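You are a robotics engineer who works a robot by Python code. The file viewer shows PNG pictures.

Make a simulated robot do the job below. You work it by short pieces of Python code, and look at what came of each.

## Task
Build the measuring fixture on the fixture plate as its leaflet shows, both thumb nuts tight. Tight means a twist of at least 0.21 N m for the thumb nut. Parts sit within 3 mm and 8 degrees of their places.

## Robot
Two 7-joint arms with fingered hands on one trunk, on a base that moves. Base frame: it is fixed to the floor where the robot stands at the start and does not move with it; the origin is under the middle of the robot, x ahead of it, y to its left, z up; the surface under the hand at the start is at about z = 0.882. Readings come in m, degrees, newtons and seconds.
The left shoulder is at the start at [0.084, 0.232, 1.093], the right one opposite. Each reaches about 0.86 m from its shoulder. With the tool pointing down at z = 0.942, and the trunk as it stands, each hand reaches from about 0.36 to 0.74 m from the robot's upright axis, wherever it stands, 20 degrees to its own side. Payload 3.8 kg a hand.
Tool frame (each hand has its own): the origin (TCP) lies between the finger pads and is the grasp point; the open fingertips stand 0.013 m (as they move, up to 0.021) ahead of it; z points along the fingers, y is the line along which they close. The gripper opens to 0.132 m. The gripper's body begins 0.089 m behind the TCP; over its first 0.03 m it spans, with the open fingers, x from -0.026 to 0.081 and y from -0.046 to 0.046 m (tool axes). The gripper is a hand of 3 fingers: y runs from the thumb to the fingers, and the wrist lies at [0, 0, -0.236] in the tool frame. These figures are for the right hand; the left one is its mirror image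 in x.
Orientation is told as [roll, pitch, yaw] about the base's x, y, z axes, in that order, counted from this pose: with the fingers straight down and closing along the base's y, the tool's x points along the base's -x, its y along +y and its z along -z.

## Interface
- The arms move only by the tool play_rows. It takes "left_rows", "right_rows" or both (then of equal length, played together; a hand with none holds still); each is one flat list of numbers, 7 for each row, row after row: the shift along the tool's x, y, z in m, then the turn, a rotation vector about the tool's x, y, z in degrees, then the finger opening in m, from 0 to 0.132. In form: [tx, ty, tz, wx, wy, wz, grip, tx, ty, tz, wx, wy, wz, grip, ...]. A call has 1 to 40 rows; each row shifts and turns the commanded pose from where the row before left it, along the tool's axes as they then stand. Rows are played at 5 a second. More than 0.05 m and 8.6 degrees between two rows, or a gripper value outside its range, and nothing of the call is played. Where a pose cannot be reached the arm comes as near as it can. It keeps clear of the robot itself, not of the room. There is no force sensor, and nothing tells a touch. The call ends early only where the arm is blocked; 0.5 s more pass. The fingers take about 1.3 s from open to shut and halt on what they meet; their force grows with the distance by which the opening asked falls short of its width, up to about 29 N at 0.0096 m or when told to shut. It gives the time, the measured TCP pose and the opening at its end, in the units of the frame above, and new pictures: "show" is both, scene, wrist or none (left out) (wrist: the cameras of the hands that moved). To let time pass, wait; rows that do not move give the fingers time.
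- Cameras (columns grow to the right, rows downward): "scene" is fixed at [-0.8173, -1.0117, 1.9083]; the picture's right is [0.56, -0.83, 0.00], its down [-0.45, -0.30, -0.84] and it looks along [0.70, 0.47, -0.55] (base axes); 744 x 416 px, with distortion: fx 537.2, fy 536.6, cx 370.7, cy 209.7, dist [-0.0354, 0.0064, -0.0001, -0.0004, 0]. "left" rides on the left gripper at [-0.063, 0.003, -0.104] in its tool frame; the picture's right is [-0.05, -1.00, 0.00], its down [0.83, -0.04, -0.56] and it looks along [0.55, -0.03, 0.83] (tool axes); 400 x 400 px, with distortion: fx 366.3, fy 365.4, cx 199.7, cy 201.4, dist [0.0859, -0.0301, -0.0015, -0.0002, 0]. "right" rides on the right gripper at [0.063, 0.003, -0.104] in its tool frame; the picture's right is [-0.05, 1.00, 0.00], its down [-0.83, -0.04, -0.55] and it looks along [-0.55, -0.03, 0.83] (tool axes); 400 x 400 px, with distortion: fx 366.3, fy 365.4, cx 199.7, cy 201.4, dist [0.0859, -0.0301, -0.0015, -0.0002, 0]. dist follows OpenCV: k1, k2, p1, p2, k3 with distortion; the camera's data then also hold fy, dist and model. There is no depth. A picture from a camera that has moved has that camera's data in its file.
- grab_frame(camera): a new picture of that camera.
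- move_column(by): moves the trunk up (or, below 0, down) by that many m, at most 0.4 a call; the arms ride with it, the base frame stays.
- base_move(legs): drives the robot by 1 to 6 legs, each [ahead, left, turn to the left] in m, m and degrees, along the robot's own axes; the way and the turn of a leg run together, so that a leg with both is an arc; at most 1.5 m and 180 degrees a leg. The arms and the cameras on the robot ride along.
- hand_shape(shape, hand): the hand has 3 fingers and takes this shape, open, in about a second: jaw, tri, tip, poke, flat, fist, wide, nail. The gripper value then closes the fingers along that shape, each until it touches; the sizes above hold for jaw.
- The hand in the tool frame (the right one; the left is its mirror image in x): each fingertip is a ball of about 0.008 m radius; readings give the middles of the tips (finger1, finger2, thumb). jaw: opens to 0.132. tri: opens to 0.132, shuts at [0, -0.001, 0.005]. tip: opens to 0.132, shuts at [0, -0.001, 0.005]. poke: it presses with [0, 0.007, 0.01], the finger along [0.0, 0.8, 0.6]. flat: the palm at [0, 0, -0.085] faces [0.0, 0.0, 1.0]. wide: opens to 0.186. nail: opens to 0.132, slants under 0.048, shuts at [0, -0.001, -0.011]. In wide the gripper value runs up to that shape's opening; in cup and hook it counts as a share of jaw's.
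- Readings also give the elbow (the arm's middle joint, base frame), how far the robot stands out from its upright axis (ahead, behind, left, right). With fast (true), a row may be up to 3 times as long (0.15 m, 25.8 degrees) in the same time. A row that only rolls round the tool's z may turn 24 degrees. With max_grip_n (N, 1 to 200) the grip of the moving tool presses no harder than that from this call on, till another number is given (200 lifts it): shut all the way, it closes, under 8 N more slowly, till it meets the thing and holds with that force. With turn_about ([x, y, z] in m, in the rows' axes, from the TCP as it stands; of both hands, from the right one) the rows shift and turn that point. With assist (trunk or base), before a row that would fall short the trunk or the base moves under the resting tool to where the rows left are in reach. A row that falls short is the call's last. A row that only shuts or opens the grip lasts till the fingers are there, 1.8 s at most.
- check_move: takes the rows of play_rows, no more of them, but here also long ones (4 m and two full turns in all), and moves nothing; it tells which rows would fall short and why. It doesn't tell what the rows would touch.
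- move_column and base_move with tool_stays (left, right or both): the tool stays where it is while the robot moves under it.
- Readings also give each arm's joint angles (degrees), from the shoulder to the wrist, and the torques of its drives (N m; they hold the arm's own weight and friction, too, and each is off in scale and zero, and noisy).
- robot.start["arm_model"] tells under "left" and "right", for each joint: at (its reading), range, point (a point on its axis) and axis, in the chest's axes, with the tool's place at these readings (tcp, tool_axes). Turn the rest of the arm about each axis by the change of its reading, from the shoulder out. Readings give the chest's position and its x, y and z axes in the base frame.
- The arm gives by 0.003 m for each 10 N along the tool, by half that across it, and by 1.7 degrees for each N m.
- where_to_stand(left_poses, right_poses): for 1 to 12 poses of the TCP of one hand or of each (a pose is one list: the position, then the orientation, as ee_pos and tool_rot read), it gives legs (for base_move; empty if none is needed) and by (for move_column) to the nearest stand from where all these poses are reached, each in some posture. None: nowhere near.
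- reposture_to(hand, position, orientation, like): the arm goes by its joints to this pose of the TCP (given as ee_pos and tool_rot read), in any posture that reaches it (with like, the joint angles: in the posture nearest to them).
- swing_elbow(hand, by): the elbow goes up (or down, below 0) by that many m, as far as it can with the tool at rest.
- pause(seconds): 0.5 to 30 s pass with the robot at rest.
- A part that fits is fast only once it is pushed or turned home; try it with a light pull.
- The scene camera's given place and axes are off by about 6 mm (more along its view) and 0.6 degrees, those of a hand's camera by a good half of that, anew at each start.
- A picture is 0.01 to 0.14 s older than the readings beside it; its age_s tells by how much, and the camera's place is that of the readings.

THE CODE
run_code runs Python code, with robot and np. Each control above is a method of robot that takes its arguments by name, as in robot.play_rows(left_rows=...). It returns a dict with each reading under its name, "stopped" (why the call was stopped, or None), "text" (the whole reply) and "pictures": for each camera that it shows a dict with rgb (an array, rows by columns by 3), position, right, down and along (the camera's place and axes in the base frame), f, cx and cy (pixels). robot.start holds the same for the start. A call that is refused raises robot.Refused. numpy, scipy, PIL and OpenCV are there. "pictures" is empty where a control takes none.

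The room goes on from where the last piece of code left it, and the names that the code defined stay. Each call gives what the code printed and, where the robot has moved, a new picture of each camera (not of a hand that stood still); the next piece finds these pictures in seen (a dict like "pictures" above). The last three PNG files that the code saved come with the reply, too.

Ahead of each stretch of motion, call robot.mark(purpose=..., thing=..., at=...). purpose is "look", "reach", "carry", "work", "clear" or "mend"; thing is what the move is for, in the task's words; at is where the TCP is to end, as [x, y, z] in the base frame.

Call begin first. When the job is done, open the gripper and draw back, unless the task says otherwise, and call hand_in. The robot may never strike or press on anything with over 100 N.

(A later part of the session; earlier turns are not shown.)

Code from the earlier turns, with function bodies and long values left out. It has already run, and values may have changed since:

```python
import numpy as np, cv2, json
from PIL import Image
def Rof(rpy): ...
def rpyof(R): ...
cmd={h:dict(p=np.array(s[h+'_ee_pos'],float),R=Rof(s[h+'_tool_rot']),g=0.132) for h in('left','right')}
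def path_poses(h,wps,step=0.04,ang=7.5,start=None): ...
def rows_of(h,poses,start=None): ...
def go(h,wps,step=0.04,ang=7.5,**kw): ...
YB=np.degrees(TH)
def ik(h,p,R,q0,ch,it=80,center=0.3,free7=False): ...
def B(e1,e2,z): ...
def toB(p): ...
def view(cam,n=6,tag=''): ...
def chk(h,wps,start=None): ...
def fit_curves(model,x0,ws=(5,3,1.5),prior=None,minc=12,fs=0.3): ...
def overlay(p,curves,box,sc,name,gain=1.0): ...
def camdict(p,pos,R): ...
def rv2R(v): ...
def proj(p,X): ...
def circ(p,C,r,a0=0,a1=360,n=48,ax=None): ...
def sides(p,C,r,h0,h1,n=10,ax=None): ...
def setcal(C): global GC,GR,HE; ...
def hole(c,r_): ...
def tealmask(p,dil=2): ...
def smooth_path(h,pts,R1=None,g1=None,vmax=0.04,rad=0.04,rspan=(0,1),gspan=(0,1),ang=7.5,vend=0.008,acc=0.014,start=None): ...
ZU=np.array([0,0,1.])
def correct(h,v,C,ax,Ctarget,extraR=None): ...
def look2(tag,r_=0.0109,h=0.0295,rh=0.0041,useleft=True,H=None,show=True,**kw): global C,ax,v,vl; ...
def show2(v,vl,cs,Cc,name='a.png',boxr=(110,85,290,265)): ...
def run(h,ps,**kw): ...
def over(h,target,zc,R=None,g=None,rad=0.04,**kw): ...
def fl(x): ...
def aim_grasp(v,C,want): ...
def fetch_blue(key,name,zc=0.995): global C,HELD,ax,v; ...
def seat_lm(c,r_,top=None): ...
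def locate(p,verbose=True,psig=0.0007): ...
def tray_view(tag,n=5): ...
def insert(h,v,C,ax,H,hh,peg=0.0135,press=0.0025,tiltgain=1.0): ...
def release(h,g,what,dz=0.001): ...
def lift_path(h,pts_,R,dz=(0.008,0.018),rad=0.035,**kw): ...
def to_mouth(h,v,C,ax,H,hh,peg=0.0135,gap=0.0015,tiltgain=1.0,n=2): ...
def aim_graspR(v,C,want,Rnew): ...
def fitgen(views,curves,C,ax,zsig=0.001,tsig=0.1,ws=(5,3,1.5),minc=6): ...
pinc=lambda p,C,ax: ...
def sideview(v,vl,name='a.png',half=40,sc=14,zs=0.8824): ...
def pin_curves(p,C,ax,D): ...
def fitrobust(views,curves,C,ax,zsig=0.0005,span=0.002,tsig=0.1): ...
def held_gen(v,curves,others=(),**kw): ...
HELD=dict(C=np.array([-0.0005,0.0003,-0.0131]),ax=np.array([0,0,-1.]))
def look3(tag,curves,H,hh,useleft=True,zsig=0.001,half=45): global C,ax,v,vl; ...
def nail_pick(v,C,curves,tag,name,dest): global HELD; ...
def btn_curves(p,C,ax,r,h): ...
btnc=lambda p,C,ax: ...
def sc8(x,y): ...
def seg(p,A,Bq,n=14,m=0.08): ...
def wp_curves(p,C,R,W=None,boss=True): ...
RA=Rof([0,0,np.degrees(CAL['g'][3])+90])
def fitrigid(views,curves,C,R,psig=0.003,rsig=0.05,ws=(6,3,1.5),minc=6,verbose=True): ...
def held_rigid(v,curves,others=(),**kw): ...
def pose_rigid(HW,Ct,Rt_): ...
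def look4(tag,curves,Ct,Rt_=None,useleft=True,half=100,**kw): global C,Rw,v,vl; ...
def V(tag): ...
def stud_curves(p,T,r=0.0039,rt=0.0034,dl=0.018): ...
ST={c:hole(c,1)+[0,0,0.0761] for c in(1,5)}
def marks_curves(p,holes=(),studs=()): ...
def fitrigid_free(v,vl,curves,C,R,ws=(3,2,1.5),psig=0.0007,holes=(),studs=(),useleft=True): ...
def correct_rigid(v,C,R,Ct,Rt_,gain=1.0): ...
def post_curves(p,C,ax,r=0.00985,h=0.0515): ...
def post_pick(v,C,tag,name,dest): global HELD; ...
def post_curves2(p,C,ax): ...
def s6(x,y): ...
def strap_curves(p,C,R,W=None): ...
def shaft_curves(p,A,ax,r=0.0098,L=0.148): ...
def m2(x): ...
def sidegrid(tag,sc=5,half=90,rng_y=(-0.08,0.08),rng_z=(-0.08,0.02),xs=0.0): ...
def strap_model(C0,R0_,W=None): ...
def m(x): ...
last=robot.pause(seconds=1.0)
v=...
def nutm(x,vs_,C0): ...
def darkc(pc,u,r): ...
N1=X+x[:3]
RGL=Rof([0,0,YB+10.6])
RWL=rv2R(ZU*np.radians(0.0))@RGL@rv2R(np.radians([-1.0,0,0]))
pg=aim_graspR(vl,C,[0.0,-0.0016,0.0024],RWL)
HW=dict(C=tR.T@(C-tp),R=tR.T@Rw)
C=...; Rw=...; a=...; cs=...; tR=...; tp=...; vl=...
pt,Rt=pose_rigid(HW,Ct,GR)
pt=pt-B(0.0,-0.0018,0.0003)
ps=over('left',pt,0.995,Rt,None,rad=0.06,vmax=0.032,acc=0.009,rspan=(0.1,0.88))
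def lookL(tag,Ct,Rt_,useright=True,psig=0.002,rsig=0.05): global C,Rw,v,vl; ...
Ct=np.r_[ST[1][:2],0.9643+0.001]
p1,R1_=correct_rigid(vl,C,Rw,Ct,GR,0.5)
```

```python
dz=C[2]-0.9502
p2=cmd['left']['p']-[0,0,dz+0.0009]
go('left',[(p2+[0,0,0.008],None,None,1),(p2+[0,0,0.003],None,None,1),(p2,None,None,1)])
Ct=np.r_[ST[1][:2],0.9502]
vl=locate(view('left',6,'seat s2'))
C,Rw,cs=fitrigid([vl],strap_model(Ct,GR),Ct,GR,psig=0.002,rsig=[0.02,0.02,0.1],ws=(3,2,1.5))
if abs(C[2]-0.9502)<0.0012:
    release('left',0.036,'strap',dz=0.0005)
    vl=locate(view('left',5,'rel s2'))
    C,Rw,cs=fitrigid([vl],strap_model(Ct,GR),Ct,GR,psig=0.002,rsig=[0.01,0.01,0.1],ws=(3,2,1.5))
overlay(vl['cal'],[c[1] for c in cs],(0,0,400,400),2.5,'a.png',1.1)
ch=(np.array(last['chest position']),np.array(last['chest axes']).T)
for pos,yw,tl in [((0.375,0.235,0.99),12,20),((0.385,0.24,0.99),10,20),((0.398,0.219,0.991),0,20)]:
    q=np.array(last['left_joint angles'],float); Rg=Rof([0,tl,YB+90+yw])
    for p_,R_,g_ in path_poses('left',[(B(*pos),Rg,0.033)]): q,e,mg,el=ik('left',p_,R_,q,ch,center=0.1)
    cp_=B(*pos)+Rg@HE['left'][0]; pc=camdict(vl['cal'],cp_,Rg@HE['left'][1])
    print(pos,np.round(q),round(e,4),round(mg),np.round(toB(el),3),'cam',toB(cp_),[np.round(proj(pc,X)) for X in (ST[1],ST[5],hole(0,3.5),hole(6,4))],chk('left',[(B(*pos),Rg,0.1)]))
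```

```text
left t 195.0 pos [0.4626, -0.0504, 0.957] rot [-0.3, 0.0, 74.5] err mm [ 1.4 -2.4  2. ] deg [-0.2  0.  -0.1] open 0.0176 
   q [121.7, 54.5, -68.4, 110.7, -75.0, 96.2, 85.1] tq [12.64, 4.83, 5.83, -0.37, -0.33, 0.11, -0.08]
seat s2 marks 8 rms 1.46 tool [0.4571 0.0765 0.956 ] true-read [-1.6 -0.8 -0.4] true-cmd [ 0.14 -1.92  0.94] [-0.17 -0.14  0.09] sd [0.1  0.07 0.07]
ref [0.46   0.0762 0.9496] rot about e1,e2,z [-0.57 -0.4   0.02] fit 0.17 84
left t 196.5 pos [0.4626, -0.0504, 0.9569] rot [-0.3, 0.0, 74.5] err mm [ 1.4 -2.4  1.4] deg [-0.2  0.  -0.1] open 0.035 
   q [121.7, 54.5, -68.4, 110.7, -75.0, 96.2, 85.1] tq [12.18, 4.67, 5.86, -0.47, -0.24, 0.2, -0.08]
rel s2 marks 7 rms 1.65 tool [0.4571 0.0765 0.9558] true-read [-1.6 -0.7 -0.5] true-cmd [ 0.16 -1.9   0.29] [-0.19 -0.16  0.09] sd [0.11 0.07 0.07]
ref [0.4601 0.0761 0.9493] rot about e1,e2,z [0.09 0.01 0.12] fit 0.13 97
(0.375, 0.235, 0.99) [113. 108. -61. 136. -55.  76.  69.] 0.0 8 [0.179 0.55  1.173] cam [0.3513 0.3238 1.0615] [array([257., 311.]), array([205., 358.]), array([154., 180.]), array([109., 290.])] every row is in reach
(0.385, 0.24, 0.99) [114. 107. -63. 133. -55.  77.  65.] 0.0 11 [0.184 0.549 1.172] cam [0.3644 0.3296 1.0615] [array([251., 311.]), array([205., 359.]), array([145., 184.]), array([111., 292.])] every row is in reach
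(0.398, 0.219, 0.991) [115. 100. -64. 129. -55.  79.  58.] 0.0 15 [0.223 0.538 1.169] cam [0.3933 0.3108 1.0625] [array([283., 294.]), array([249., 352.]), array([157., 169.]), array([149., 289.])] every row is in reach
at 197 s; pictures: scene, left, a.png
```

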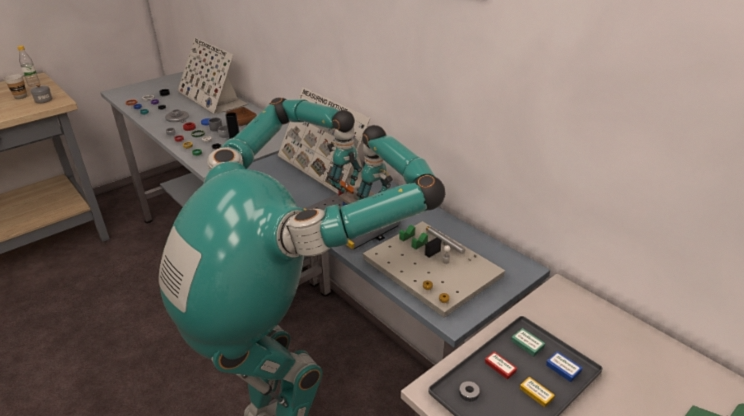

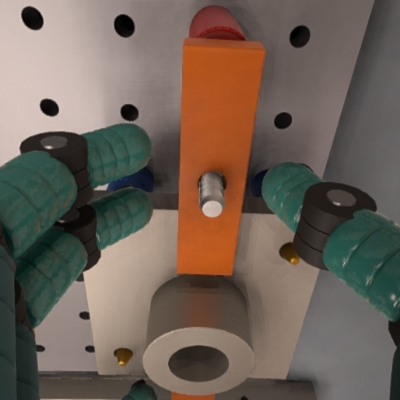

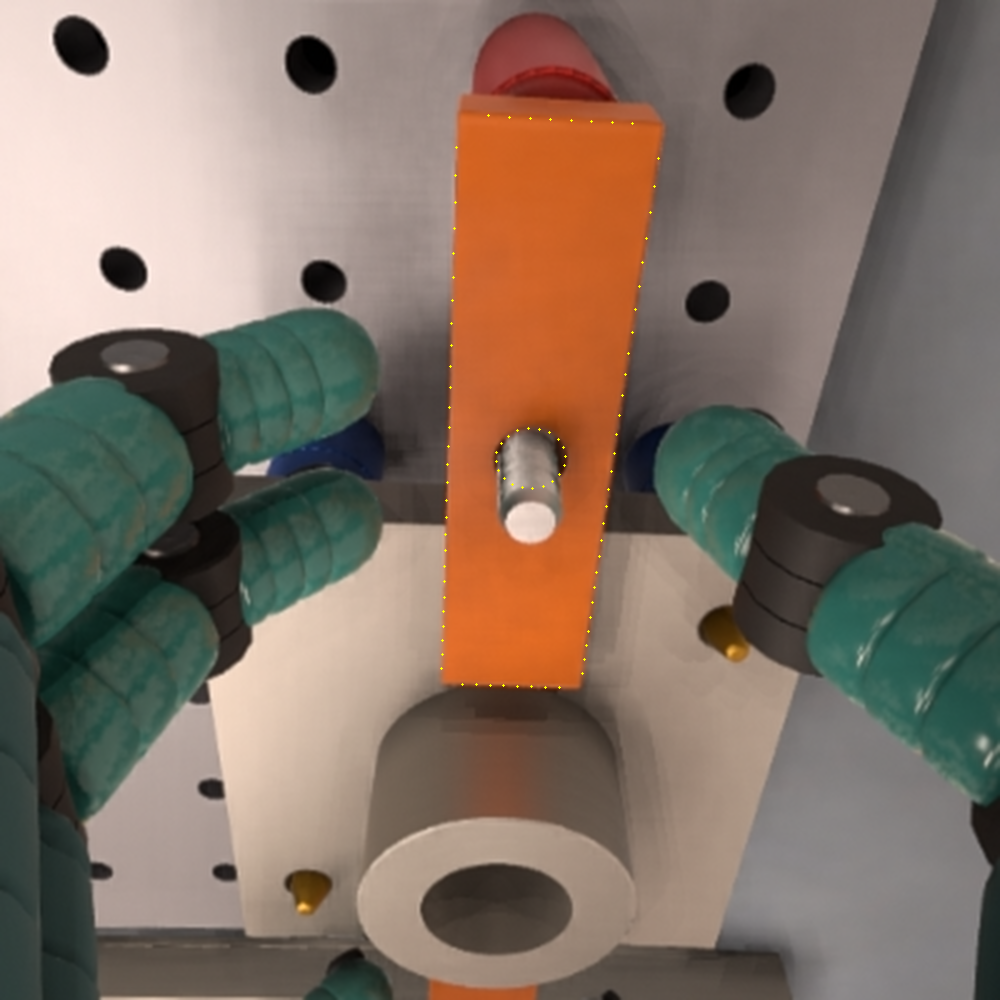

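```python
pL=B(0.385,0.24,0.992); RL_=Rof([0,24,YB+90+7])
robot.mark(purpose='clear',thing='strap',at=fl(pL))
p0=cmd['left']['p']
ps=smooth_path('left',[np.r_[p0[:2],0.996],pL],RL_,0.132,rad=0.03,rspan=(0.2,1),gspan=(0.25,1))
run('left',ps)
def yawR(d): return rv2R(ZU*np.radians(d))@RA
def roll_path(h,pts_,R0_,dyaw,g1=None,rspan=(0.12,0.9),ang=16,**kw):
    """vertical tool: shift along pts_, yaw by dyaw (deg); the first row takes out any small tilt"""
    c=cmd[h]; st=dict(p=c['p'],R=R0_,g=c['g'])
    return smooth_path(h,pts_,np.radians([0,0,-dyaw]),g1,rspan=rspan,ang=ang,start=st,**kw)
robot.mark(purpose='reach',thing='thumb nut',at=fl(N1))
p0=cmd['right']['p']; tg=N1+B(0.002,0.0013,0.02)
ps=roll_path('right',[np.r_[p0[:2],0.992],np.r_[tg[:2],0.975],tg],RA,170,0.038,rspan=(0.1,0.92),rad=0.03)
print(len(ps),np.round(np.array(rows_of('right',ps)).reshape(-1,7),3))
try: run('right',ps)
except robot.Refused as e: print('refused',e)
```

```text
left t 198.6 pos [0.4375, 0.1247, 0.9921] rot [-0.1, 23.8, 81.2] err mm [ 2.  -2.4  0.1] deg [ 0.2 -0.1 -0.1] open 0.1175 
   q [102.0, 108.5, -53.3, 131.7, -52.0, 74.1, 57.8] tq [4.29, 6.02, 4.62, -1.26, 0.0, -0.2, -0.13]
16 [[ -0.     -0.     -0.008  -0.737   1.347  -0.656   0.034]
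 [  0.005   0.002  -0.02    0.      0.      0.      0.034]
 [  0.028   0.009  -0.008   0.      0.     -7.556   0.035]
 [  0.029   0.013   0.001   0.      0.    -15.074   0.035]
 [  0.025   0.021   0.001   0.      0.    -15.074   0.035]
 [  0.019   0.026   0.001   0.      0.    -15.074   0.035]
 [  0.011   0.03    0.001   0.      0.    -15.074   0.036]
 [  0.003   0.032   0.001   0.      0.    -15.074   0.036]
 [ -0.006   0.032   0.001   0.      0.    -15.074   0.036]
 [ -0.014   0.029   0.001   0.      0.    -15.074   0.037]
 [ -0.021   0.025   0.001   0.      0.    -15.074   0.037]
 [ -0.026   0.018   0.001   0.      0.    -15.074   0.037]
 [ -0.03    0.011   0.004   0.      0.    -15.074   0.037]
 [ -0.016   0.001   0.026   0.      0.    -11.703   0.038]
 [ -0.     -0.      0.021   0.      0.      0.      0.038]
 [  0.      0.      0.008   0.      0.      0.      0.038]]
refused row 4 steps farther than a row can; nothing moved
at 199 s; pictures: scene, left
```

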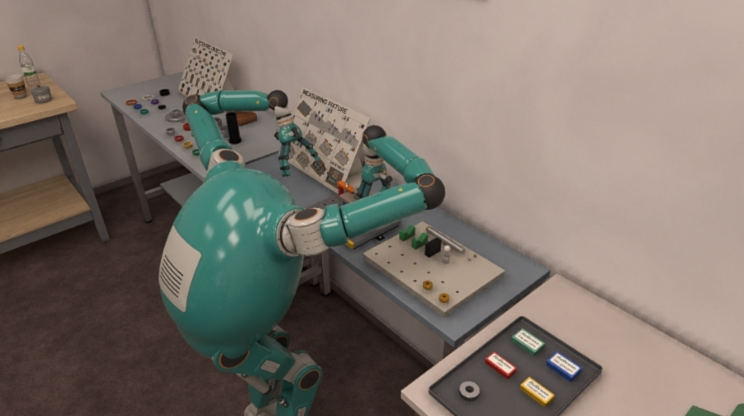

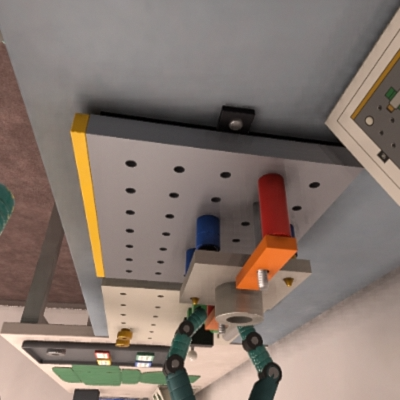

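```python
ps=roll_path('right',[np.r_[p0[:2],0.992],np.r_[tg[:2],0.975],tg],RA,120,0.038,rspan=(0.06,0.96),rad=0.03,ang=8.3)
print(len(ps),np.abs(np.array(rows_of('right',ps)).reshape(-1,7)).max(0))
run('right',ps)
v=tray_view('pre n1')
NUT=dict(r=0.0139,rh=0.0043,hh=0.0115,H=0.0165)
def nut_curves(p,C,ax,bottom=True):
    out=[circ(p,C,NUT['r'],0,360,56,ax),circ(p,C,NUT['rh'],0,360,24,ax)]
    if bottom: out.append(circ(p,C-ax*NUT['hh'],NUT['r'],125,235,24,ax))
    return [(p,u) for u in out]
C,ax,cs=fitrobust([v],nut_curves,N1,ZU,zsig=0.0005,tsig=0.002)
tp,tR=v['tool']; print('in tool',np.round(tR.T@(C-tp)*1000,1))
overlay(v['cal'],[c[1] for c in cs],(100,80,300,260),5,'a.png',1.2);
```

```text
18 [0.0245 0.0274 0.023  0.7369 1.3471 8.2439 0.038 ]
right t 202.8 pos [0.2209, -0.5033, 0.9187] rot [0.0, 0.0, -165.6] err mm [-1.8 -1.8 -0.4] deg [0.  0.  0.1] open 0.0361 
   q [97.3, 128.6, -71.3, 128.5, -69.8, 80.4, -95.9] tq [2.77, 5.19, 5.17, -1.85, -0.05, -0.09, 0.08]
pre n1 marks 2 rms 0.2 tool [ 0.3484 -0.4256  0.9193] true-read [-0.9 -1.5  0.6] true-cmd [-1.48 -2.91  0.2 ] [0.03 0.06 0.09] sd [0.13 0.14 0.33]
   tips [[0.0122, 0.0272, 0.0057], [-0.0121, 0.0261, 0.0061], [0.0002, -0.0281, 0.0043]]
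ref [ 0.3468 -0.4246  0.8972] lean [-0.1 -0.1] score 90 of 104
in tool [-0.8 -1.6 22.1]
at 203 s; pictures: scene, right, left, a.png
```

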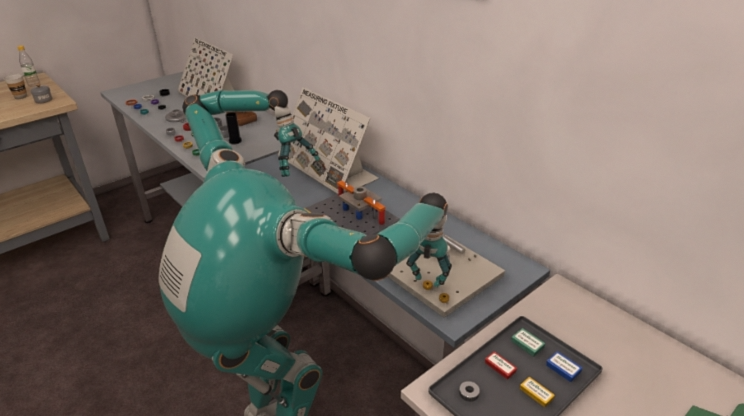

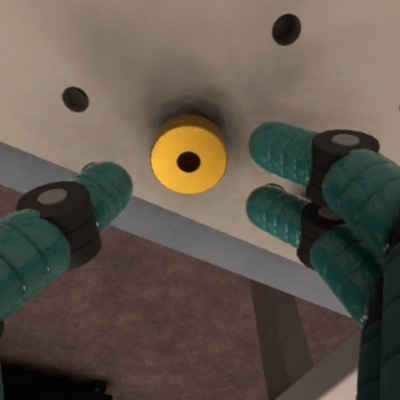

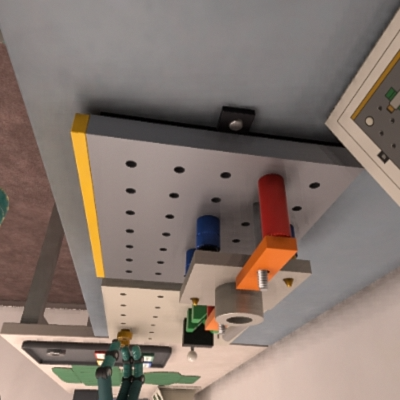

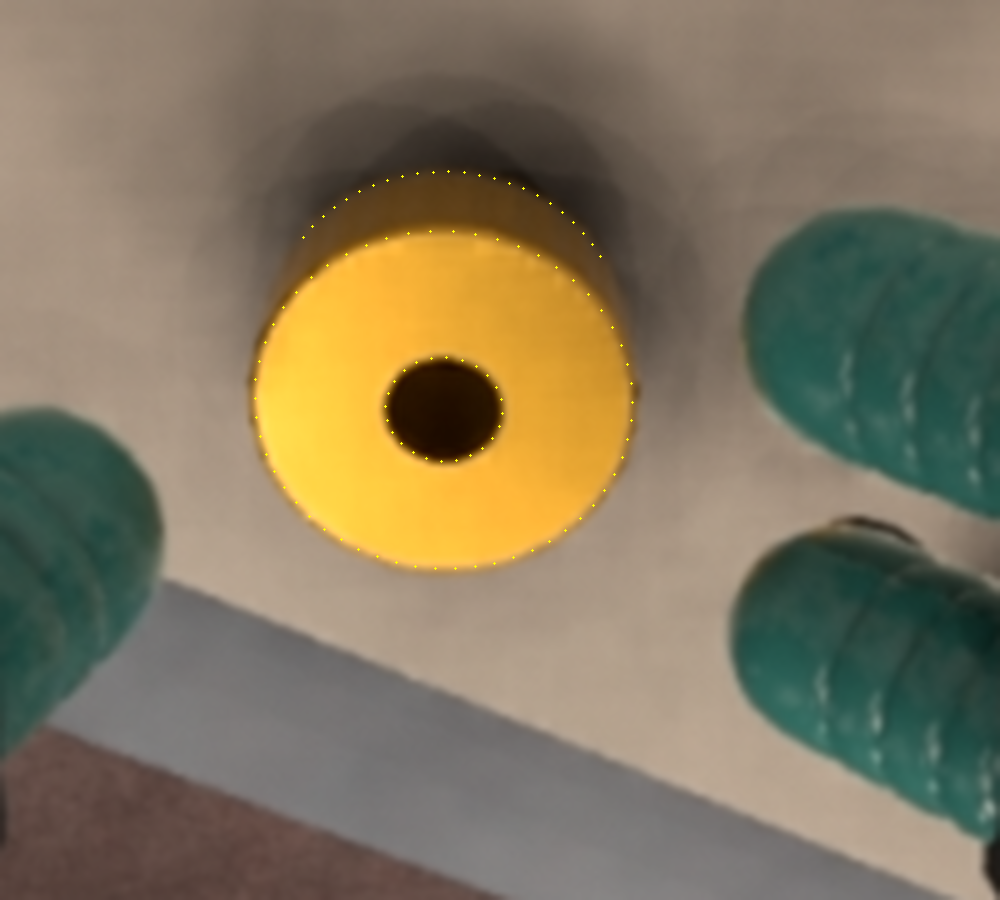

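```python
vs=[v,V('lift k2'),V('pre k2'),V('tray far')]
def m(x):
    c=N1+x[:3]; out=[]
    for i,v_ in enumerate(vs):
        pc=v_['cal']; r_=x[3] if i==0 else x[6]; rh=x[4] if i==0 else x[7]
        out+=[(pc,circ(pc,c,r_,0,360,48)),(pc,circ(pc,c,rh,0,360,24))]
    out.append((v['cal'],circ(v['cal'],c-ZU*x[5],x[3]+0.0002,125,235,24)))
    return out
x,e,n=fit_curves(m,np.r_[0,0,-0.0005,0.0138,0.0043,0.0115,0.0139,0.0043],ws=(4,2,1.5),minc=8)
print(toB(N1+x[:3]),np.round(x[3:]*1000,2),e,n)
overlay(v['cal'],[c[1] for c in m(x) if c[0] is v['cal']],(130,95,250,215),8,'a.png',1.2);
```

```text
[ 0.3478 -0.4241  0.8995] [13.59  4.24 11.07 13.86  4.32] 0.23227244374251502 280
at 203 s; pictures: a.png
```

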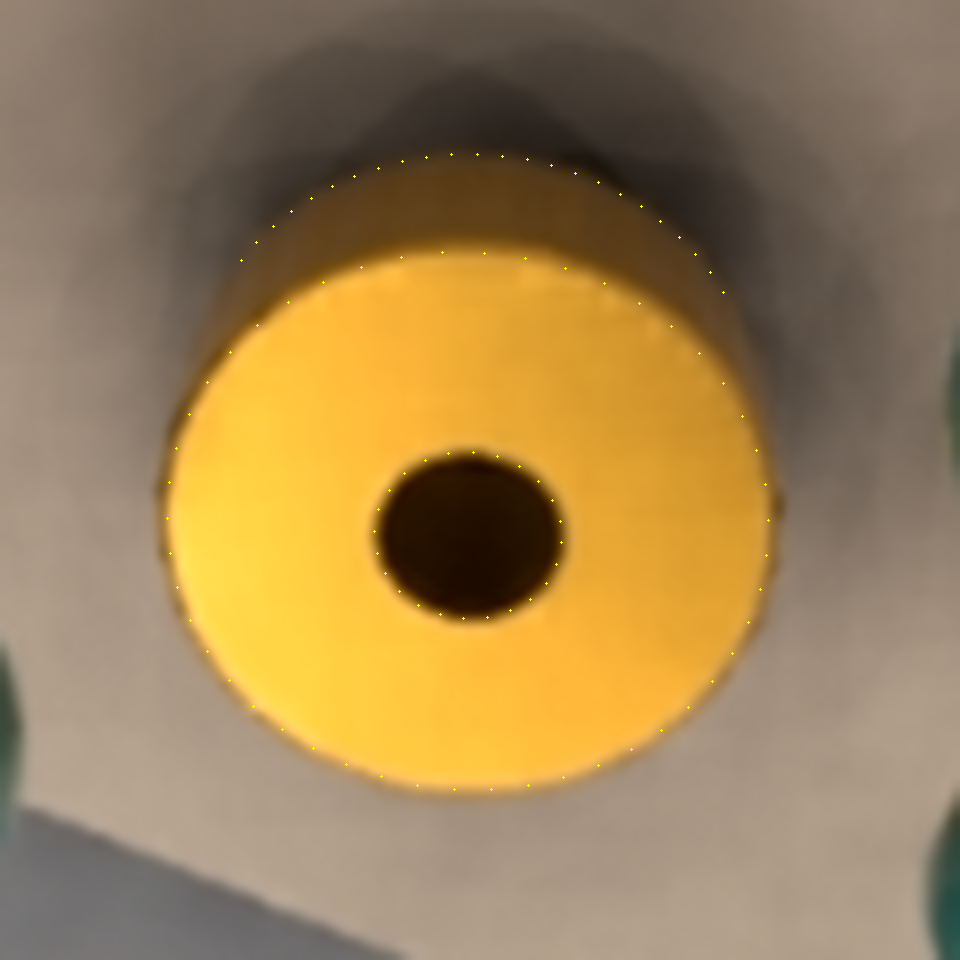

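```python
NUT=dict(r=0.0136,rh=0.00425,hh=0.0113,H=0.017)
N1=N1+x[:3]
def nut_pick(v,C,Rg,tag,dest):
    global HELD
    pg=aim_graspR(v,C,[0.0,0.0008,0.0003],Rg)
    go('right',[(pg+[0,0,0.011],Rg,0.036,1),(pg+[0,0,0.003],Rg,0.036,1),(pg,Rg,0.036,1),(None,None,0.036,1),(None,None,0.0,1),(None,None,0.0,1)],max_grip_n=8)
    print('tips',last['right_fingertips'])
    robot.mark(purpose='carry',thing='thumb nut',at=fl(dest))
    p0=cmd['right']['p'].copy()
    go('right',[(p0+[0,0,0.008],None,None,1),(p0+[0,0,0.016],None,None,1)])
    v=tray_view('lift '+tag)
    HELD=dict(C=np.array([0,0.0008,0.0]),ax=np.array([0,0,-1.]))
    C,ax,cs=held_gen(v,nut_curves,zsig=0.001)
    overlay(v['cal'],[c[1] for c in cs],(110,110,290,280),5,'a.png',1.2)
    return v,C,ax
v,C,ax=nut_pick(v,N1,yawR(120),'n1',ST[5]+[0,0,0.015])
```

```text
right t 205.2 pos [0.2208, -0.4985, 0.8985] rot [0.0, 0.0, -165.7] err mm [-1.6  0.6 -1.1] deg [ 0.  0. -0.] open 0.0188 
   q [95.6, 128.2, -73.3, 130.0, -71.9, 76.8, -94.9] tq [2.51, 4.85, 5.46, -1.99, 0.05, 0.01, -0.01]
tips [[0.0125, 0.0161, 0.0053], [-0.0125, 0.0177, 0.0064], [0.0005, -0.0194, 0.0036]]
right t 206.0 pos [0.2208, -0.4996, 0.9152] rot [0.0, 0.0, -165.6] err mm [-1.6 -0.5 -0.4] deg [0.  0.  0.1] open 0.0188 
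   q [96.4, 128.8, -71.0, 129.3, -70.0, 79.5, -95.3] tq [3.06, 5.26, 5.39, -2.39, 0.04, 0.02, 0.03]
lift n1 marks 2 rms 0.16 tool [ 0.3469 -0.4227  0.9163] true-read [-0.9 -1.2 -0.1] true-cmd [-2.03 -2.21  0.77] [-0.06  0.02  0.06] sd [0.13 0.13 0.31]
   tips [[0.0125, 0.0161, 0.0053], [-0.0125, 0.0177, 0.0064], [0.0005, -0.0194, 0.0036]]
ref [ 0.3474 -0.4231  0.9159] lean [ 0.1 -1.1] score 74 of 104
in tool [0.3 0.6 0.4] [-0.5  1.1]
at 206 s; pictures: scene, right, a.png
```

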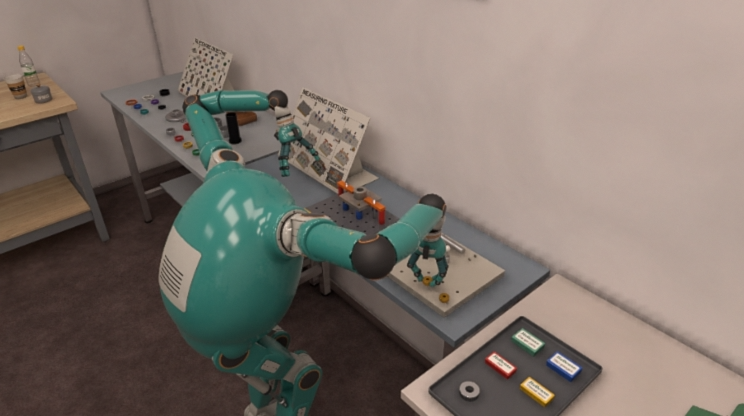

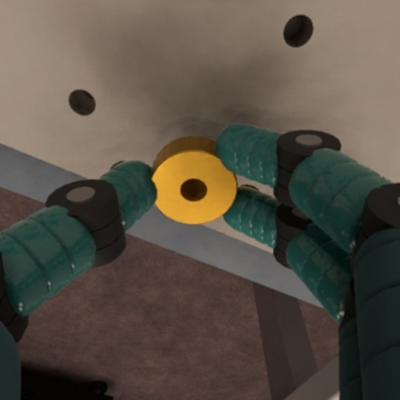

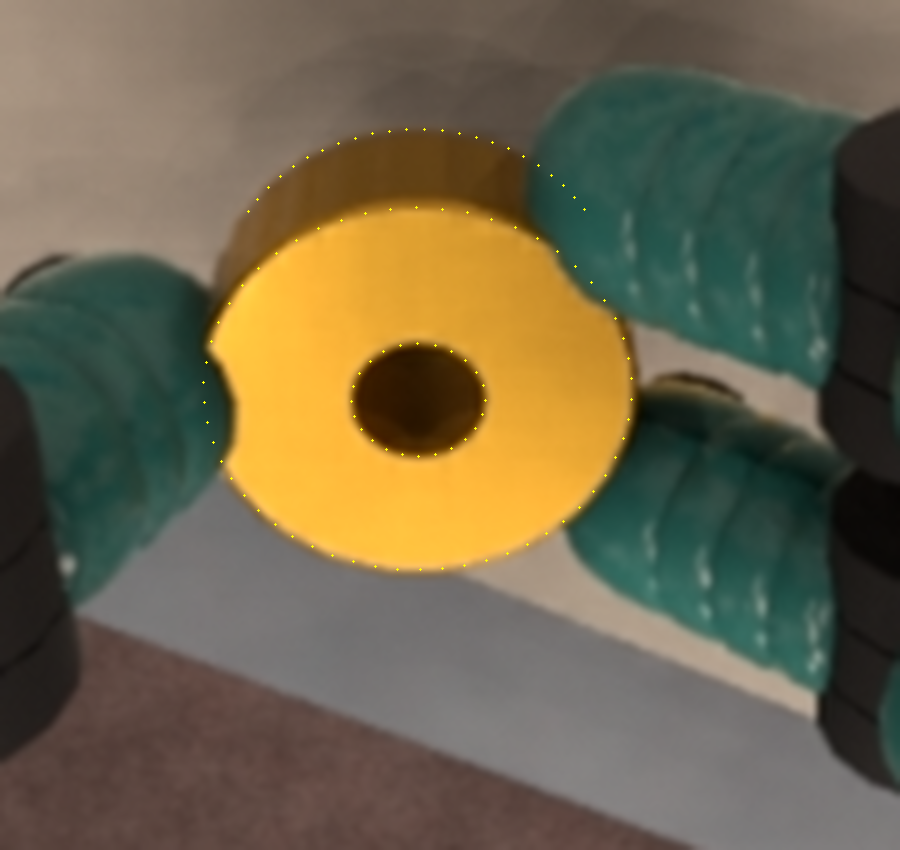

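```python
ch=(np.array(last['chest position']),np.array(last['chest axes']).T)
tg=ST[1]+[0,0,0.004+0.0174]+B(0.002,0.0012,0)
p0=cmd['right']['p']
Y0=252
ps=roll_path('right',[np.r_[p0[:2],1.003],np.r_[tg[:2],1.003],tg],yawR(120),Y0-120,None,rspan=(0.03,0.97),rad=0.05,ang=8.3,acc=0.011)
q=np.array(last['right_joint angles'],float); Q=[]
for p_,R_,g_ in ps:
    q,e,mg,el=ik('right',p_,R_,q,ch,center=0.1,free7=True); Q.append(np.r_[np.round(q),round(e*1000,1)])
print(np.array(Q)[::3],Q[-1],len(ps))
print(robot.check_move(right_rows=rows_of('right',ps))['text'].split('\n')[0])
```

```text
[[  96.  129.  -69.  129.  -69.   81.  -95.    0.]
 [  94.  126.  -52.  125.  -61.   93. -109.    0.]
 [  93.  105.  -37.  128.  -61.  102. -106.    0.]
 [ 127.   87.  -70.  127.  -62.   96. -114.    0.]
 [ 137.   68.  -81.  119.  -62.   90. -130.    0.]
 [ 140.   50.  -83.  105.  -63.   88. -151.    0.]
 [ 141.   36.  -84.   90.  -64.   88. -169.    0.]] [ 140.   35.  -85.   90.  -64.   87. -168.    0.] 20
every row is in reach
at 206 s; pictures: scene
```

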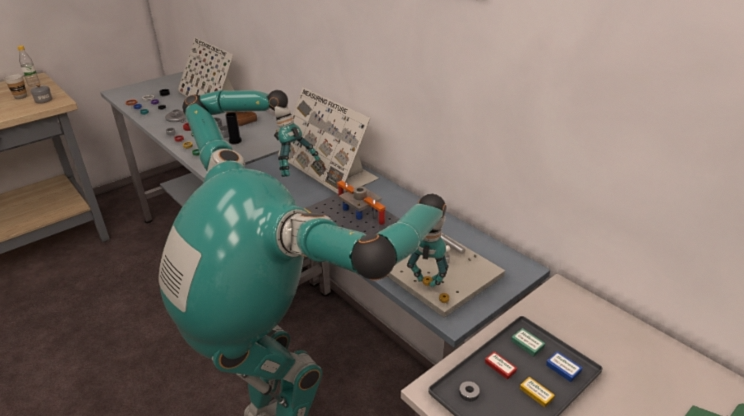

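```python
print(V('hover r1')['q'],V('hover s1')['q'])
Y0=238
ps=roll_path('right',[np.r_[p0[:2],1.003],np.r_[tg[:2],1.003],tg],yawR(120),Y0-120,None,rspan=(0.03,0.95),rad=0.05,ang=8.3,acc=0.011)
run('right',ps)
def nut_side(p,C,ax):
    out=list(sides(p,C,0.014,-0.010,-0.001,8,ax))+list(sides(p,C,0.009,-0.0165,-0.0135,5,ax))
    out+=[circ(p,C,NUT['r'],0,360,40,ax),circ(p,C-ax*NUT['hh'],0.014,110,250,20,ax),circ(p,C-ax*NUT['H'],0.009,110,250,14,ax)]
    return out
def look_nut(tag,c,held=True,fit=True):
    global v,vl,C,ax
    v=locate(view('right',5,tag)); vl=locate(view('left',8,'L '+tag))
    tp,tR=v['tool']
    if held: C,ax,cs=held_gen(v,nut_curves,zsig=0.002)
    else: C,ax,cs=fitrobust([v],nut_curves,C,ZU,zsig=0.003,tsig=0.02)
    print('bottom - stud top (mm)',np.round(toB(C-ax*NUT['H']-ST[c])*1000,2),'tips',v['tips'].tolist())
    u=np.clip(proj(vl['cal'],ST[c]+[0,0,0.004]).astype(int),40,360)
    a=overlay(vl['cal'],nut_side(vl['cal'],C,ax),(u[0]-40,u[1]-40,u[0]+40,u[1]+40),10,None,1.1)[::-1,::-1]
    b=overlay(v['cal'],[c_[1] for c_ in cs],(0,0,400,400),2,None,1.3)
    Image.fromarray(np.concatenate([a,b],1)).save('a.png')
look_nut('hover n1',1)
```

```text
[129.1, 27.6, -72.8, 85.8, -75.8, 93.6, 87.5] [124.0, 58.7, -66.8, 110.5, -71.0, 97.5, 82.8]
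right t 210.2 pos [0.4653, -0.0523, 0.9846] rot [-0.2, -0.1, -47.6] err mm [-0.2 -2.  -1.1] deg [-0.2  0.1  0.1] open 0.0183 
   q [127.6, 32.2, -67.5, 90.4, -76.7, 99.9, -149.7] tq [15.18, 5.2, 6.24, -1.02, -0.04, -0.05, 0.04]
hover n1 marks 1 rms 0.03 tool [0.4624 0.0756 0.9846] true-read [ 0.1  0.4 -0.1] true-cmd [ 0.6  -1.72 -1.06] [-0.24 -0.01  0.09] sd [0.2  0.24 0.69]
L hover n1 marks 18 rms 0.61 tool [0.3853 0.2381 0.993 ] true-read [-1.3 -0.3  0.5] true-cmd [ 0.32 -1.89  1.03] [ 0.18 -0.11 -0.18] sd [0.11 0.11 0.14]
ref [0.462  0.0766 0.9845] lean [-1.3  1.2] score 46 of 104
in tool [0.8 0.7 0.1] [1.6 0.1]
bottom - stud top (mm) [2.64 0.14 3.21] tips [[0.0125, 0.0161, 0.0053], [-0.0125, 0.0173, 0.005], [-0.0004, -0.0176, 0.0035]]
at 210 s; pictures: scene, right, a.png
```

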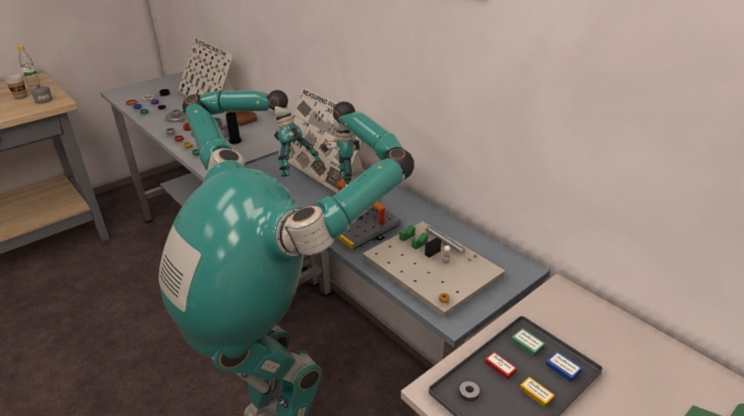

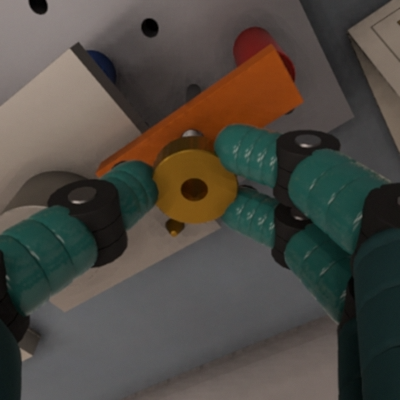

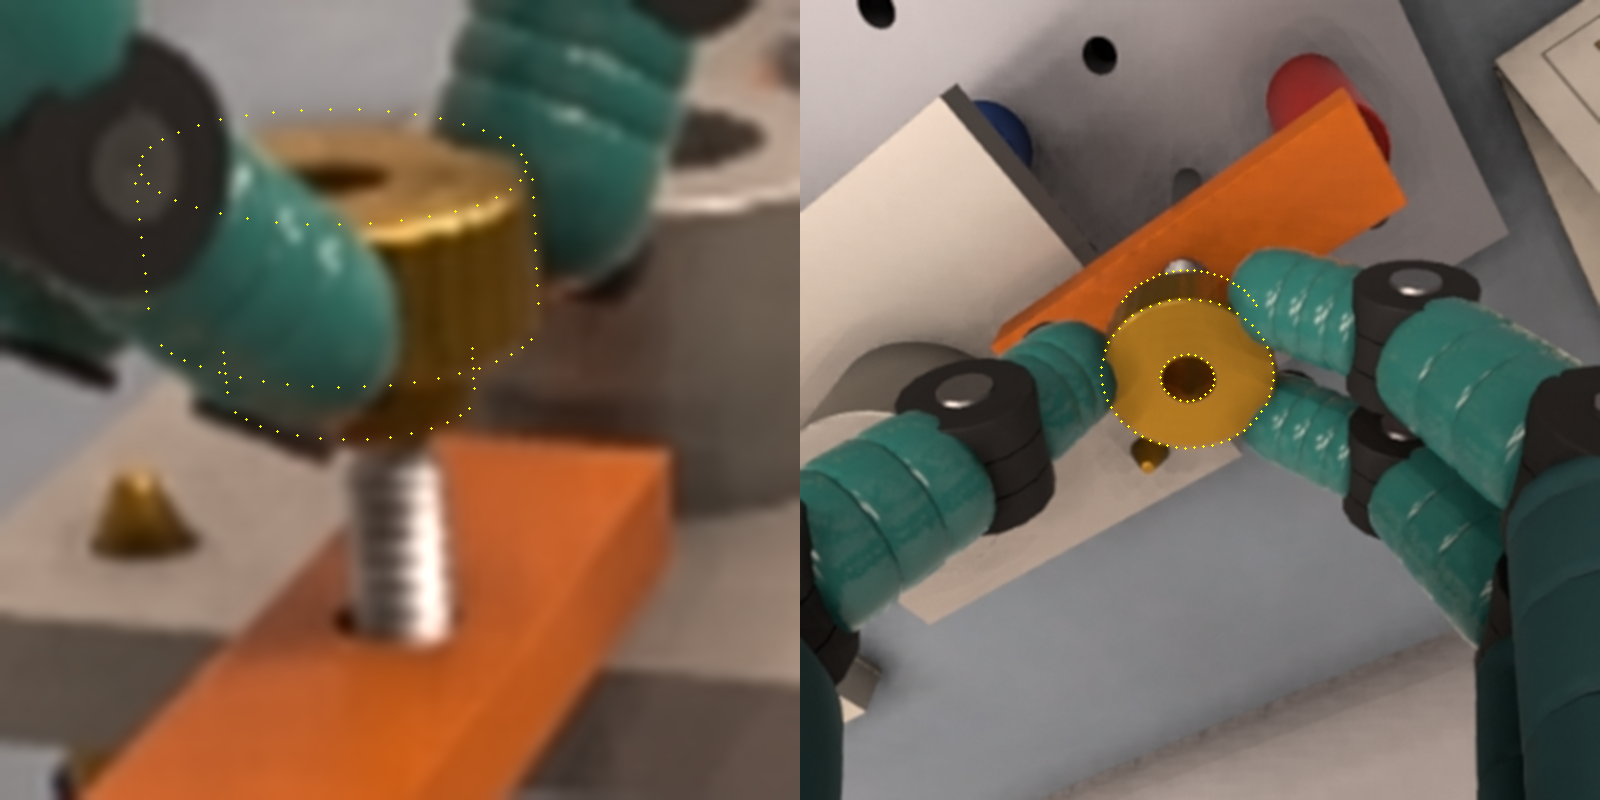

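```python
STR={1:(B(0.4601,0.0761,0.9502),rv2R(ZU*np.radians(0.1))@GR),5:(B(0.4597,-0.0683,0.9502),rv2R(ZU*np.radians(-0.5))@GR)}
def vis_curve(pc,uv,occ=None):
    return uv
def strap_top(pc,C,R,parts=((-1,1),)):
    P=lambda a,b,c=0:C+R@np.array([a,b,c]); hw,hl=0.011,0.042; out=[]
    for sg in(1,-1):
        out.append(seg(pc,P(sg*hw,-hl),P(sg*hw,-0.016),14,0.05)); out.append(seg(pc,P(sg*hw,0.016),P(sg*hw,hl),14,0.05)); out.append(seg(pc,P(-hw,sg*hl),P(hw,sg*hl),10,0.12))
    return [(pc,u) for u in out]
def vis_holes(v):
    out=[]
    pc=v['cal']; a=v['avg'].mean(2)
    for c in range(7):
        for r in range(5):
            u=proj(pc,hole(c,r)); d=hole(c,r)-pc['position']
            if d@pc['along']/np.linalg.norm(d)<0.75 or not(6<u[0]<394 and 6<u[1]<394): continue
            ring=np.clip(np.round(circ(pc,hole(c,r),0.0075,0,360,16)).astype(int),0,399); rv_=v['avg'][ring[:,1],ring[:,0]]
            ci=a[int(round(u[1])),int(round(u[0]))]
            if ci<0.5*np.median(rv_.mean(1)) and (np.abs(rv_-rv_.mean(1,keepdims=True)).max(1)<0.15*rv_.mean(1)).mean()>0.8: out.append((c,r))
    return out
def nut_sideL(pc,C,ax):
    out=list(sides(pc,C,0.014,-0.010,-0.001,10,ax))+list(sides(pc,C,0.009,-0.0165,-0.014,5,ax))
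    out+=[circ(pc,C,0.0138,0,360,48,ax),circ(pc,C-ax*NUT['hh'],0.014,95,130,6,ax),circ(pc,C-ax*NUT['hh'],0.014,230,265,6,ax),circ(pc,C-ax*NUT['H'],0.009,110,250,14,ax)]
    return [(pc,u) for u in out]
def fit_nut(v,vl,C,ax,c,ws=(3,2,1.5),tsig=0.03,useleft=True,freestrap=False,name='a.png',zsig=0.003):
    tp,tR=v['tool']; tealmask(v['cal']); hs=vis_holes(v); t0=ax[:2]/ax[2]
    def m(x):
        R2=rv2R(x[8:11])@tR; pc=camdict(v['cal'],tp+x[5:8]+R2@HE['right'][0],R2@HE['right'][1])
        a=np.array([t0[0]+x[3],t0[1]+x[4],1.]); a/=np.linalg.norm(a); Rs=rv2R(ZU*x[11])@STR[c][1]
        out=nut_curves(pc,C+x[:3],a)+strap_top(pc,STR[c][0],Rs)+marks_curves(pc,hs)
        if useleft: out+=nut_sideL(vl['cal'],C+x[:3],a)
        return out
    x,e,n=fit_curves(m,np.zeros(12),ws=ws,prior=lambda x:np.r_[x[:2]/0.003,x[2]/zsig,(t0+x[3:5])/tsig,x[5:8]/0.0007,x[8:11]/np.radians(0.1),x[11]/(0.05 if freestrap else 0.002)]*0.3,minc=5)
    R2=rv2R(x[8:11])@tR; v['tool']=(tp+x[5:8],R2); v['cal']=camdict(v['cal'],tp+x[5:8]+R2@HE['right'][0],R2@HE['right'][1]); v['off']=v['tool'][0]-v['cmd']['p']
    a=np.array([t0[0]+x[3],t0[1]+x[4],1.]); a/=np.linalg.norm(a); C1=C+x[:3]
    print('holes',len(hs),'hand shift',np.round(toB(x[5:8])*1000,2),'true-cmd',np.round(toB(v['off'])*1000,2),'strap turn',round(np.degrees(x[11]),2),'fit',round(e,2),n)
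    print('nut top',toB(C1),'lean',np.round(np.degrees(toB(a)[:2]),1),'bottom-stud top mm',np.round(toB(C1-a*NUT['H']-ST[c])*1000,2),'in tool',np.round(R2.T@(C1-v['tool'][0])*1000,2))
    cs=m(np.r_[x[:5],np.zeros(6),x[11]]) if False else m(x)
    u=np.clip(proj(vl['cal'],ST[c]+[0,0,0.002]).astype(int),40,360)
    A=overlay(vl['cal'],[k[1] for k in nut_sideL(vl['cal'],C1,a)]+[k[1] for k in strap_top(vl['cal'],*STR[c])],(u[0]-40,u[1]-40,u[0]+40,u[1]+40),10,None,1.1)[::-1,::-1]
    b=overlay(v['cal'],[k[1] for k in cs if k[0]['cam']=='right'],(0,0,400,400),2,None,1.3)
    Image.fromarray(np.concatenate([A,b],1)).save(name)
    return C1,a
C,ax=fit_nut(v,vl,C,ax,1)
```

```text
holes 1 hand shift [-0.07 -0.73 -1.05] true-cmd [ 0.53 -2.44 -2.12] strap turn -0.13 fit 0.21 194
nut top [0.4621 0.0757 0.9831] lean [-1.5  1.3] bottom-stud top mm [ 2.78 -0.73  1.86] in tool [0.64 0.65 0.44]
at 210 s; pictures: a.png
```

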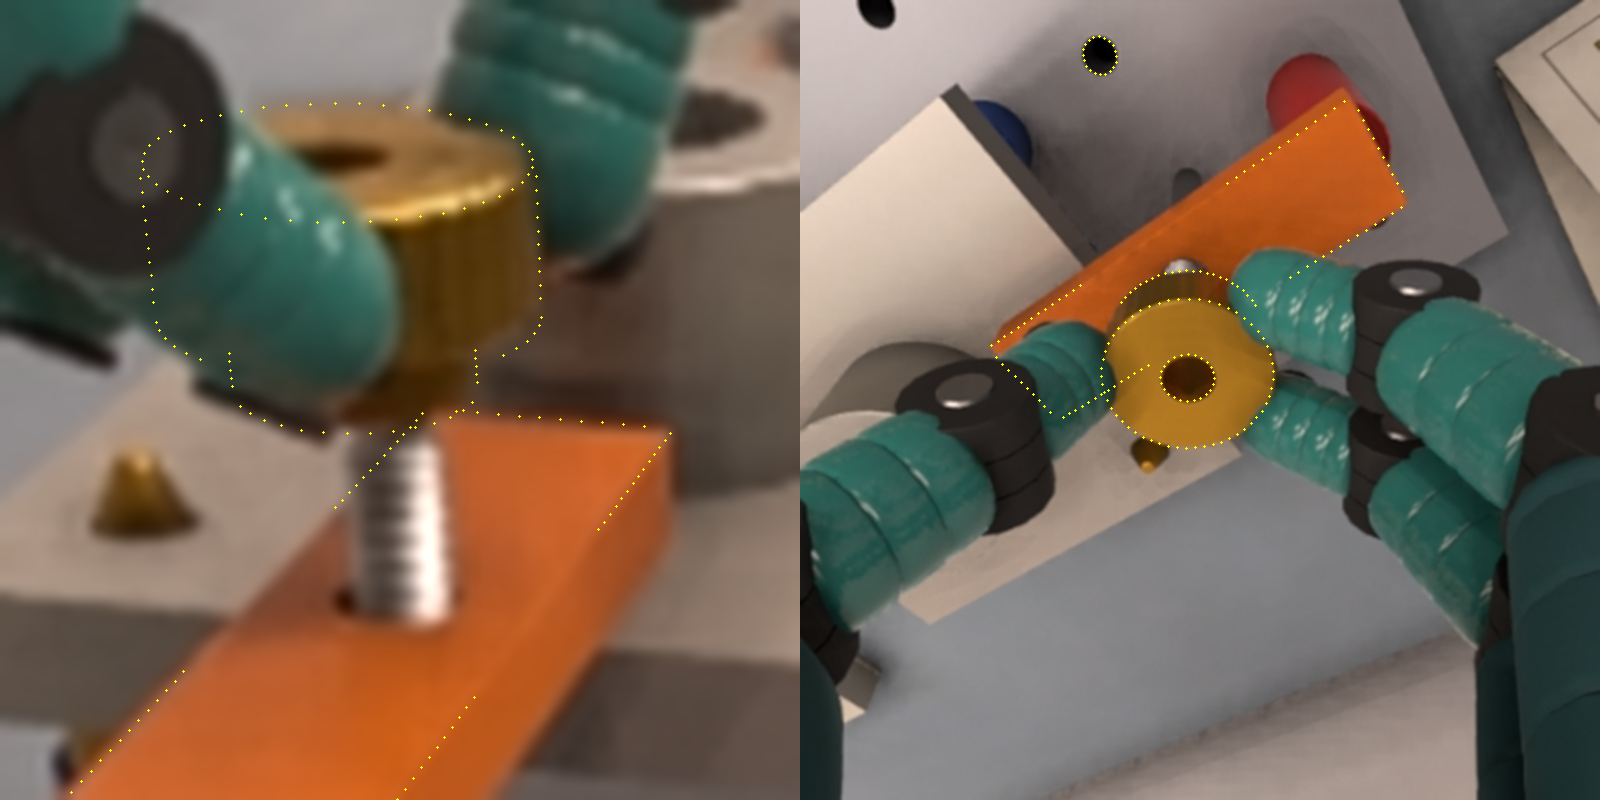

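```python
err=C-ax*NUT['H']*0.85-ST[1]; err[2]=0
p1=cmd['right']['p']-err-[0,0,0.0009]
go('right',[(p1,None,None,1)])
def look_nut(tag,c,held=True,dz=0.0,**kw):
    global v,vl,C,ax
    v=locate(view('right',5,tag),verbose=False); vl=locate(view('left',8,'L '+tag),verbose=False)
    tp,tR=v['tool']
    import io,contextlib
    with contextlib.redirect_stdout(io.StringIO()):
        if held: C,ax,cs=held_gen(v,nut_curves,zsig=0.002)
        else: C,ax,cs=fitrobust([v],nut_curves,np.r_[ST[c][:2],C[2]+dz],ZU,zsig=0.003,tsig=0.02)
    C,ax=fit_nut(v,vl,C,ax,c,**kw)
    tp,tR=v['tool']
    if held: HELD['C']=tR.T@(C-tp); HELD['ax']=tR.T@ax
    print('tips',v['tips'].tolist())
look_nut('mouth n1',1)
```

```text
right t 210.7 pos [0.463, -0.0504, 0.9836] rot [-0.2, -0.2, -47.7] err mm [-0.  -1.5 -1.2] deg [-0.3  0.  -0. ] open 0.0183 
   q [127.6, 32.2, -67.4, 91.0, -76.7, 99.7, -149.0] tq [15.62, 4.35, 6.2, -1.19, 0.06, -0.01, 0.01]
holes 2 hand shift [ 0.02 -0.79 -0.9 ] true-cmd [ 0.47 -2.05 -1.51] strap turn -0.22 fit 0.18 210
nut top [0.4595 0.0767 0.9825] lean [-1.2  1.4] bottom-stud top mm [0.06 0.24 1.21] in tool [0.49 0.66 0.79]
tips [[0.0125, 0.0161, 0.0053], [-0.0125, 0.0173, 0.005], [-0.0004, -0.0176, 0.0035]]
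at 211 s; pictures: scene, a.png
```

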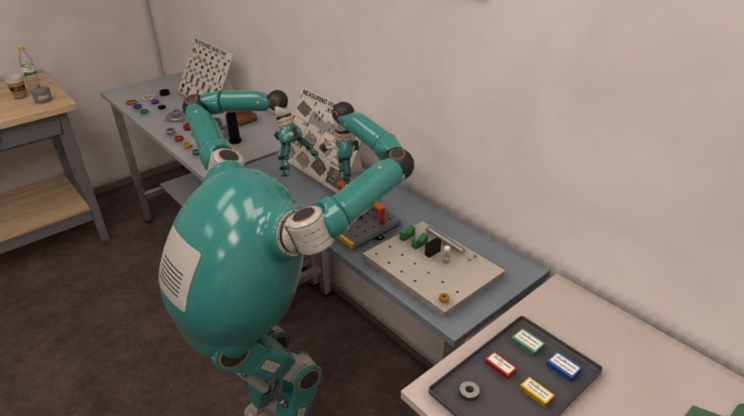

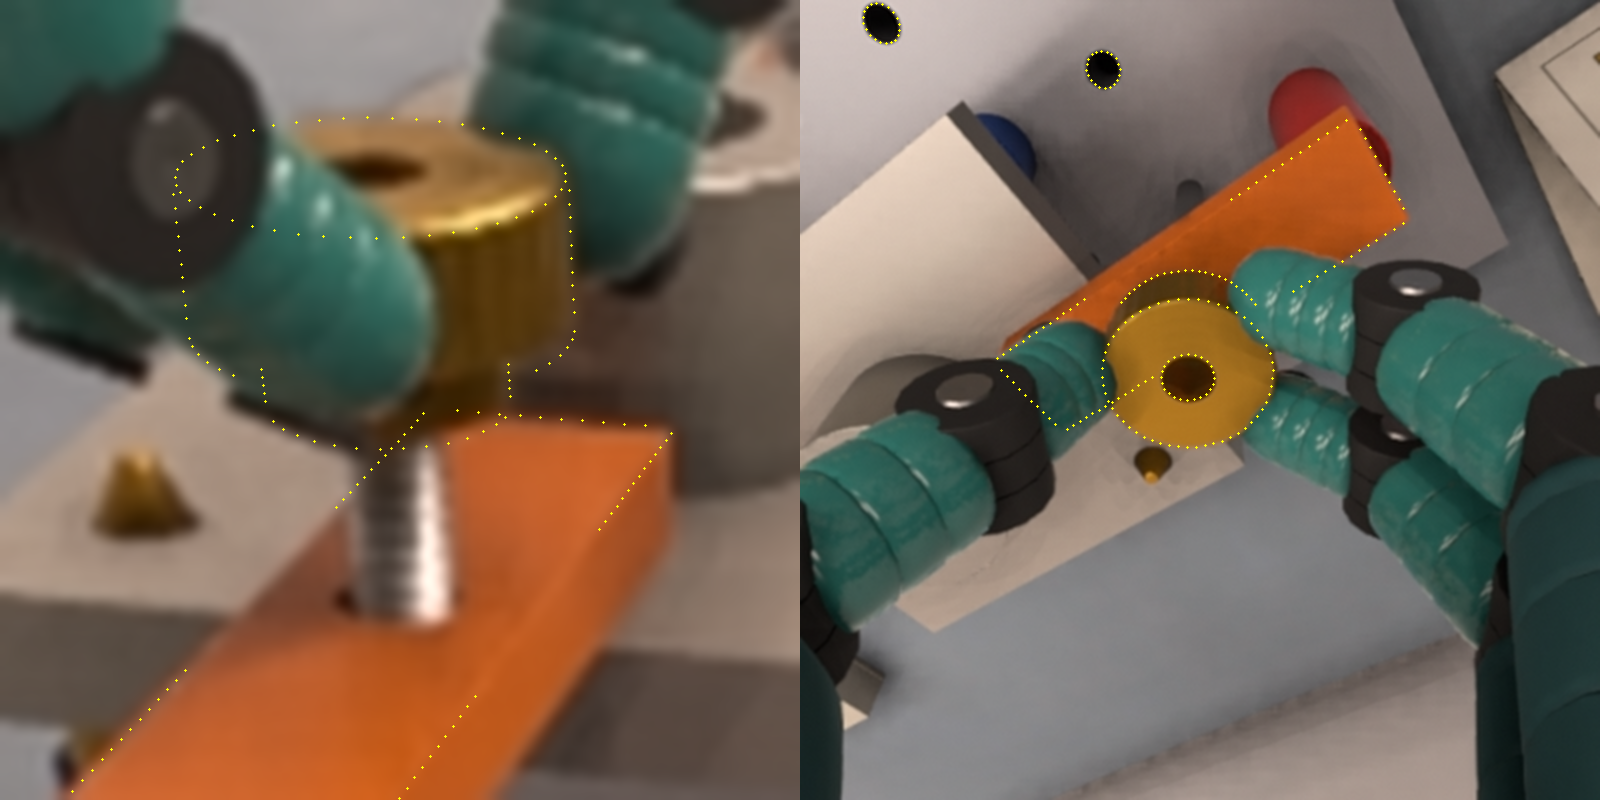

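```python
p1=cmd['right']['p'].copy()
go('right',[(p1-[0,0,0.0025],None,None,1),(p1-[0,0,0.0045],None,None,1)])
look_nut('on n1',1)
```

```text
right t 211.3 pos [0.4618, -0.0502, 0.9802] rot [-0.3, -0.2, -47.7] err mm [-1.2 -1.3 -0.1] deg [-0.3  0.1 -0. ] open 0.0184 
   q [127.2, 32.2, -67.6, 91.2, -77.0, 99.5, -148.9] tq [14.26, 4.49, 5.91, -0.7, 0.05, -0.17, 0.03]
holes 3 hand shift [ 0.16 -0.7  -0.75] true-cmd [ 0.8  -2.08 -0.82] strap turn -0.38 fit 0.24 205
nut top [0.4597 0.0768 0.9791] lean [-2.1  2.7] bottom-stud top mm [ 0.51 -0.1  -2.1 ] in tool [0.63 0.67 0.31]
tips [[0.0125, 0.0161, 0.0053], [-0.0125, 0.0173, 0.005], [-0.0004, -0.0176, 0.0035]]
at 211 s; pictures: scene, right, a.png
```

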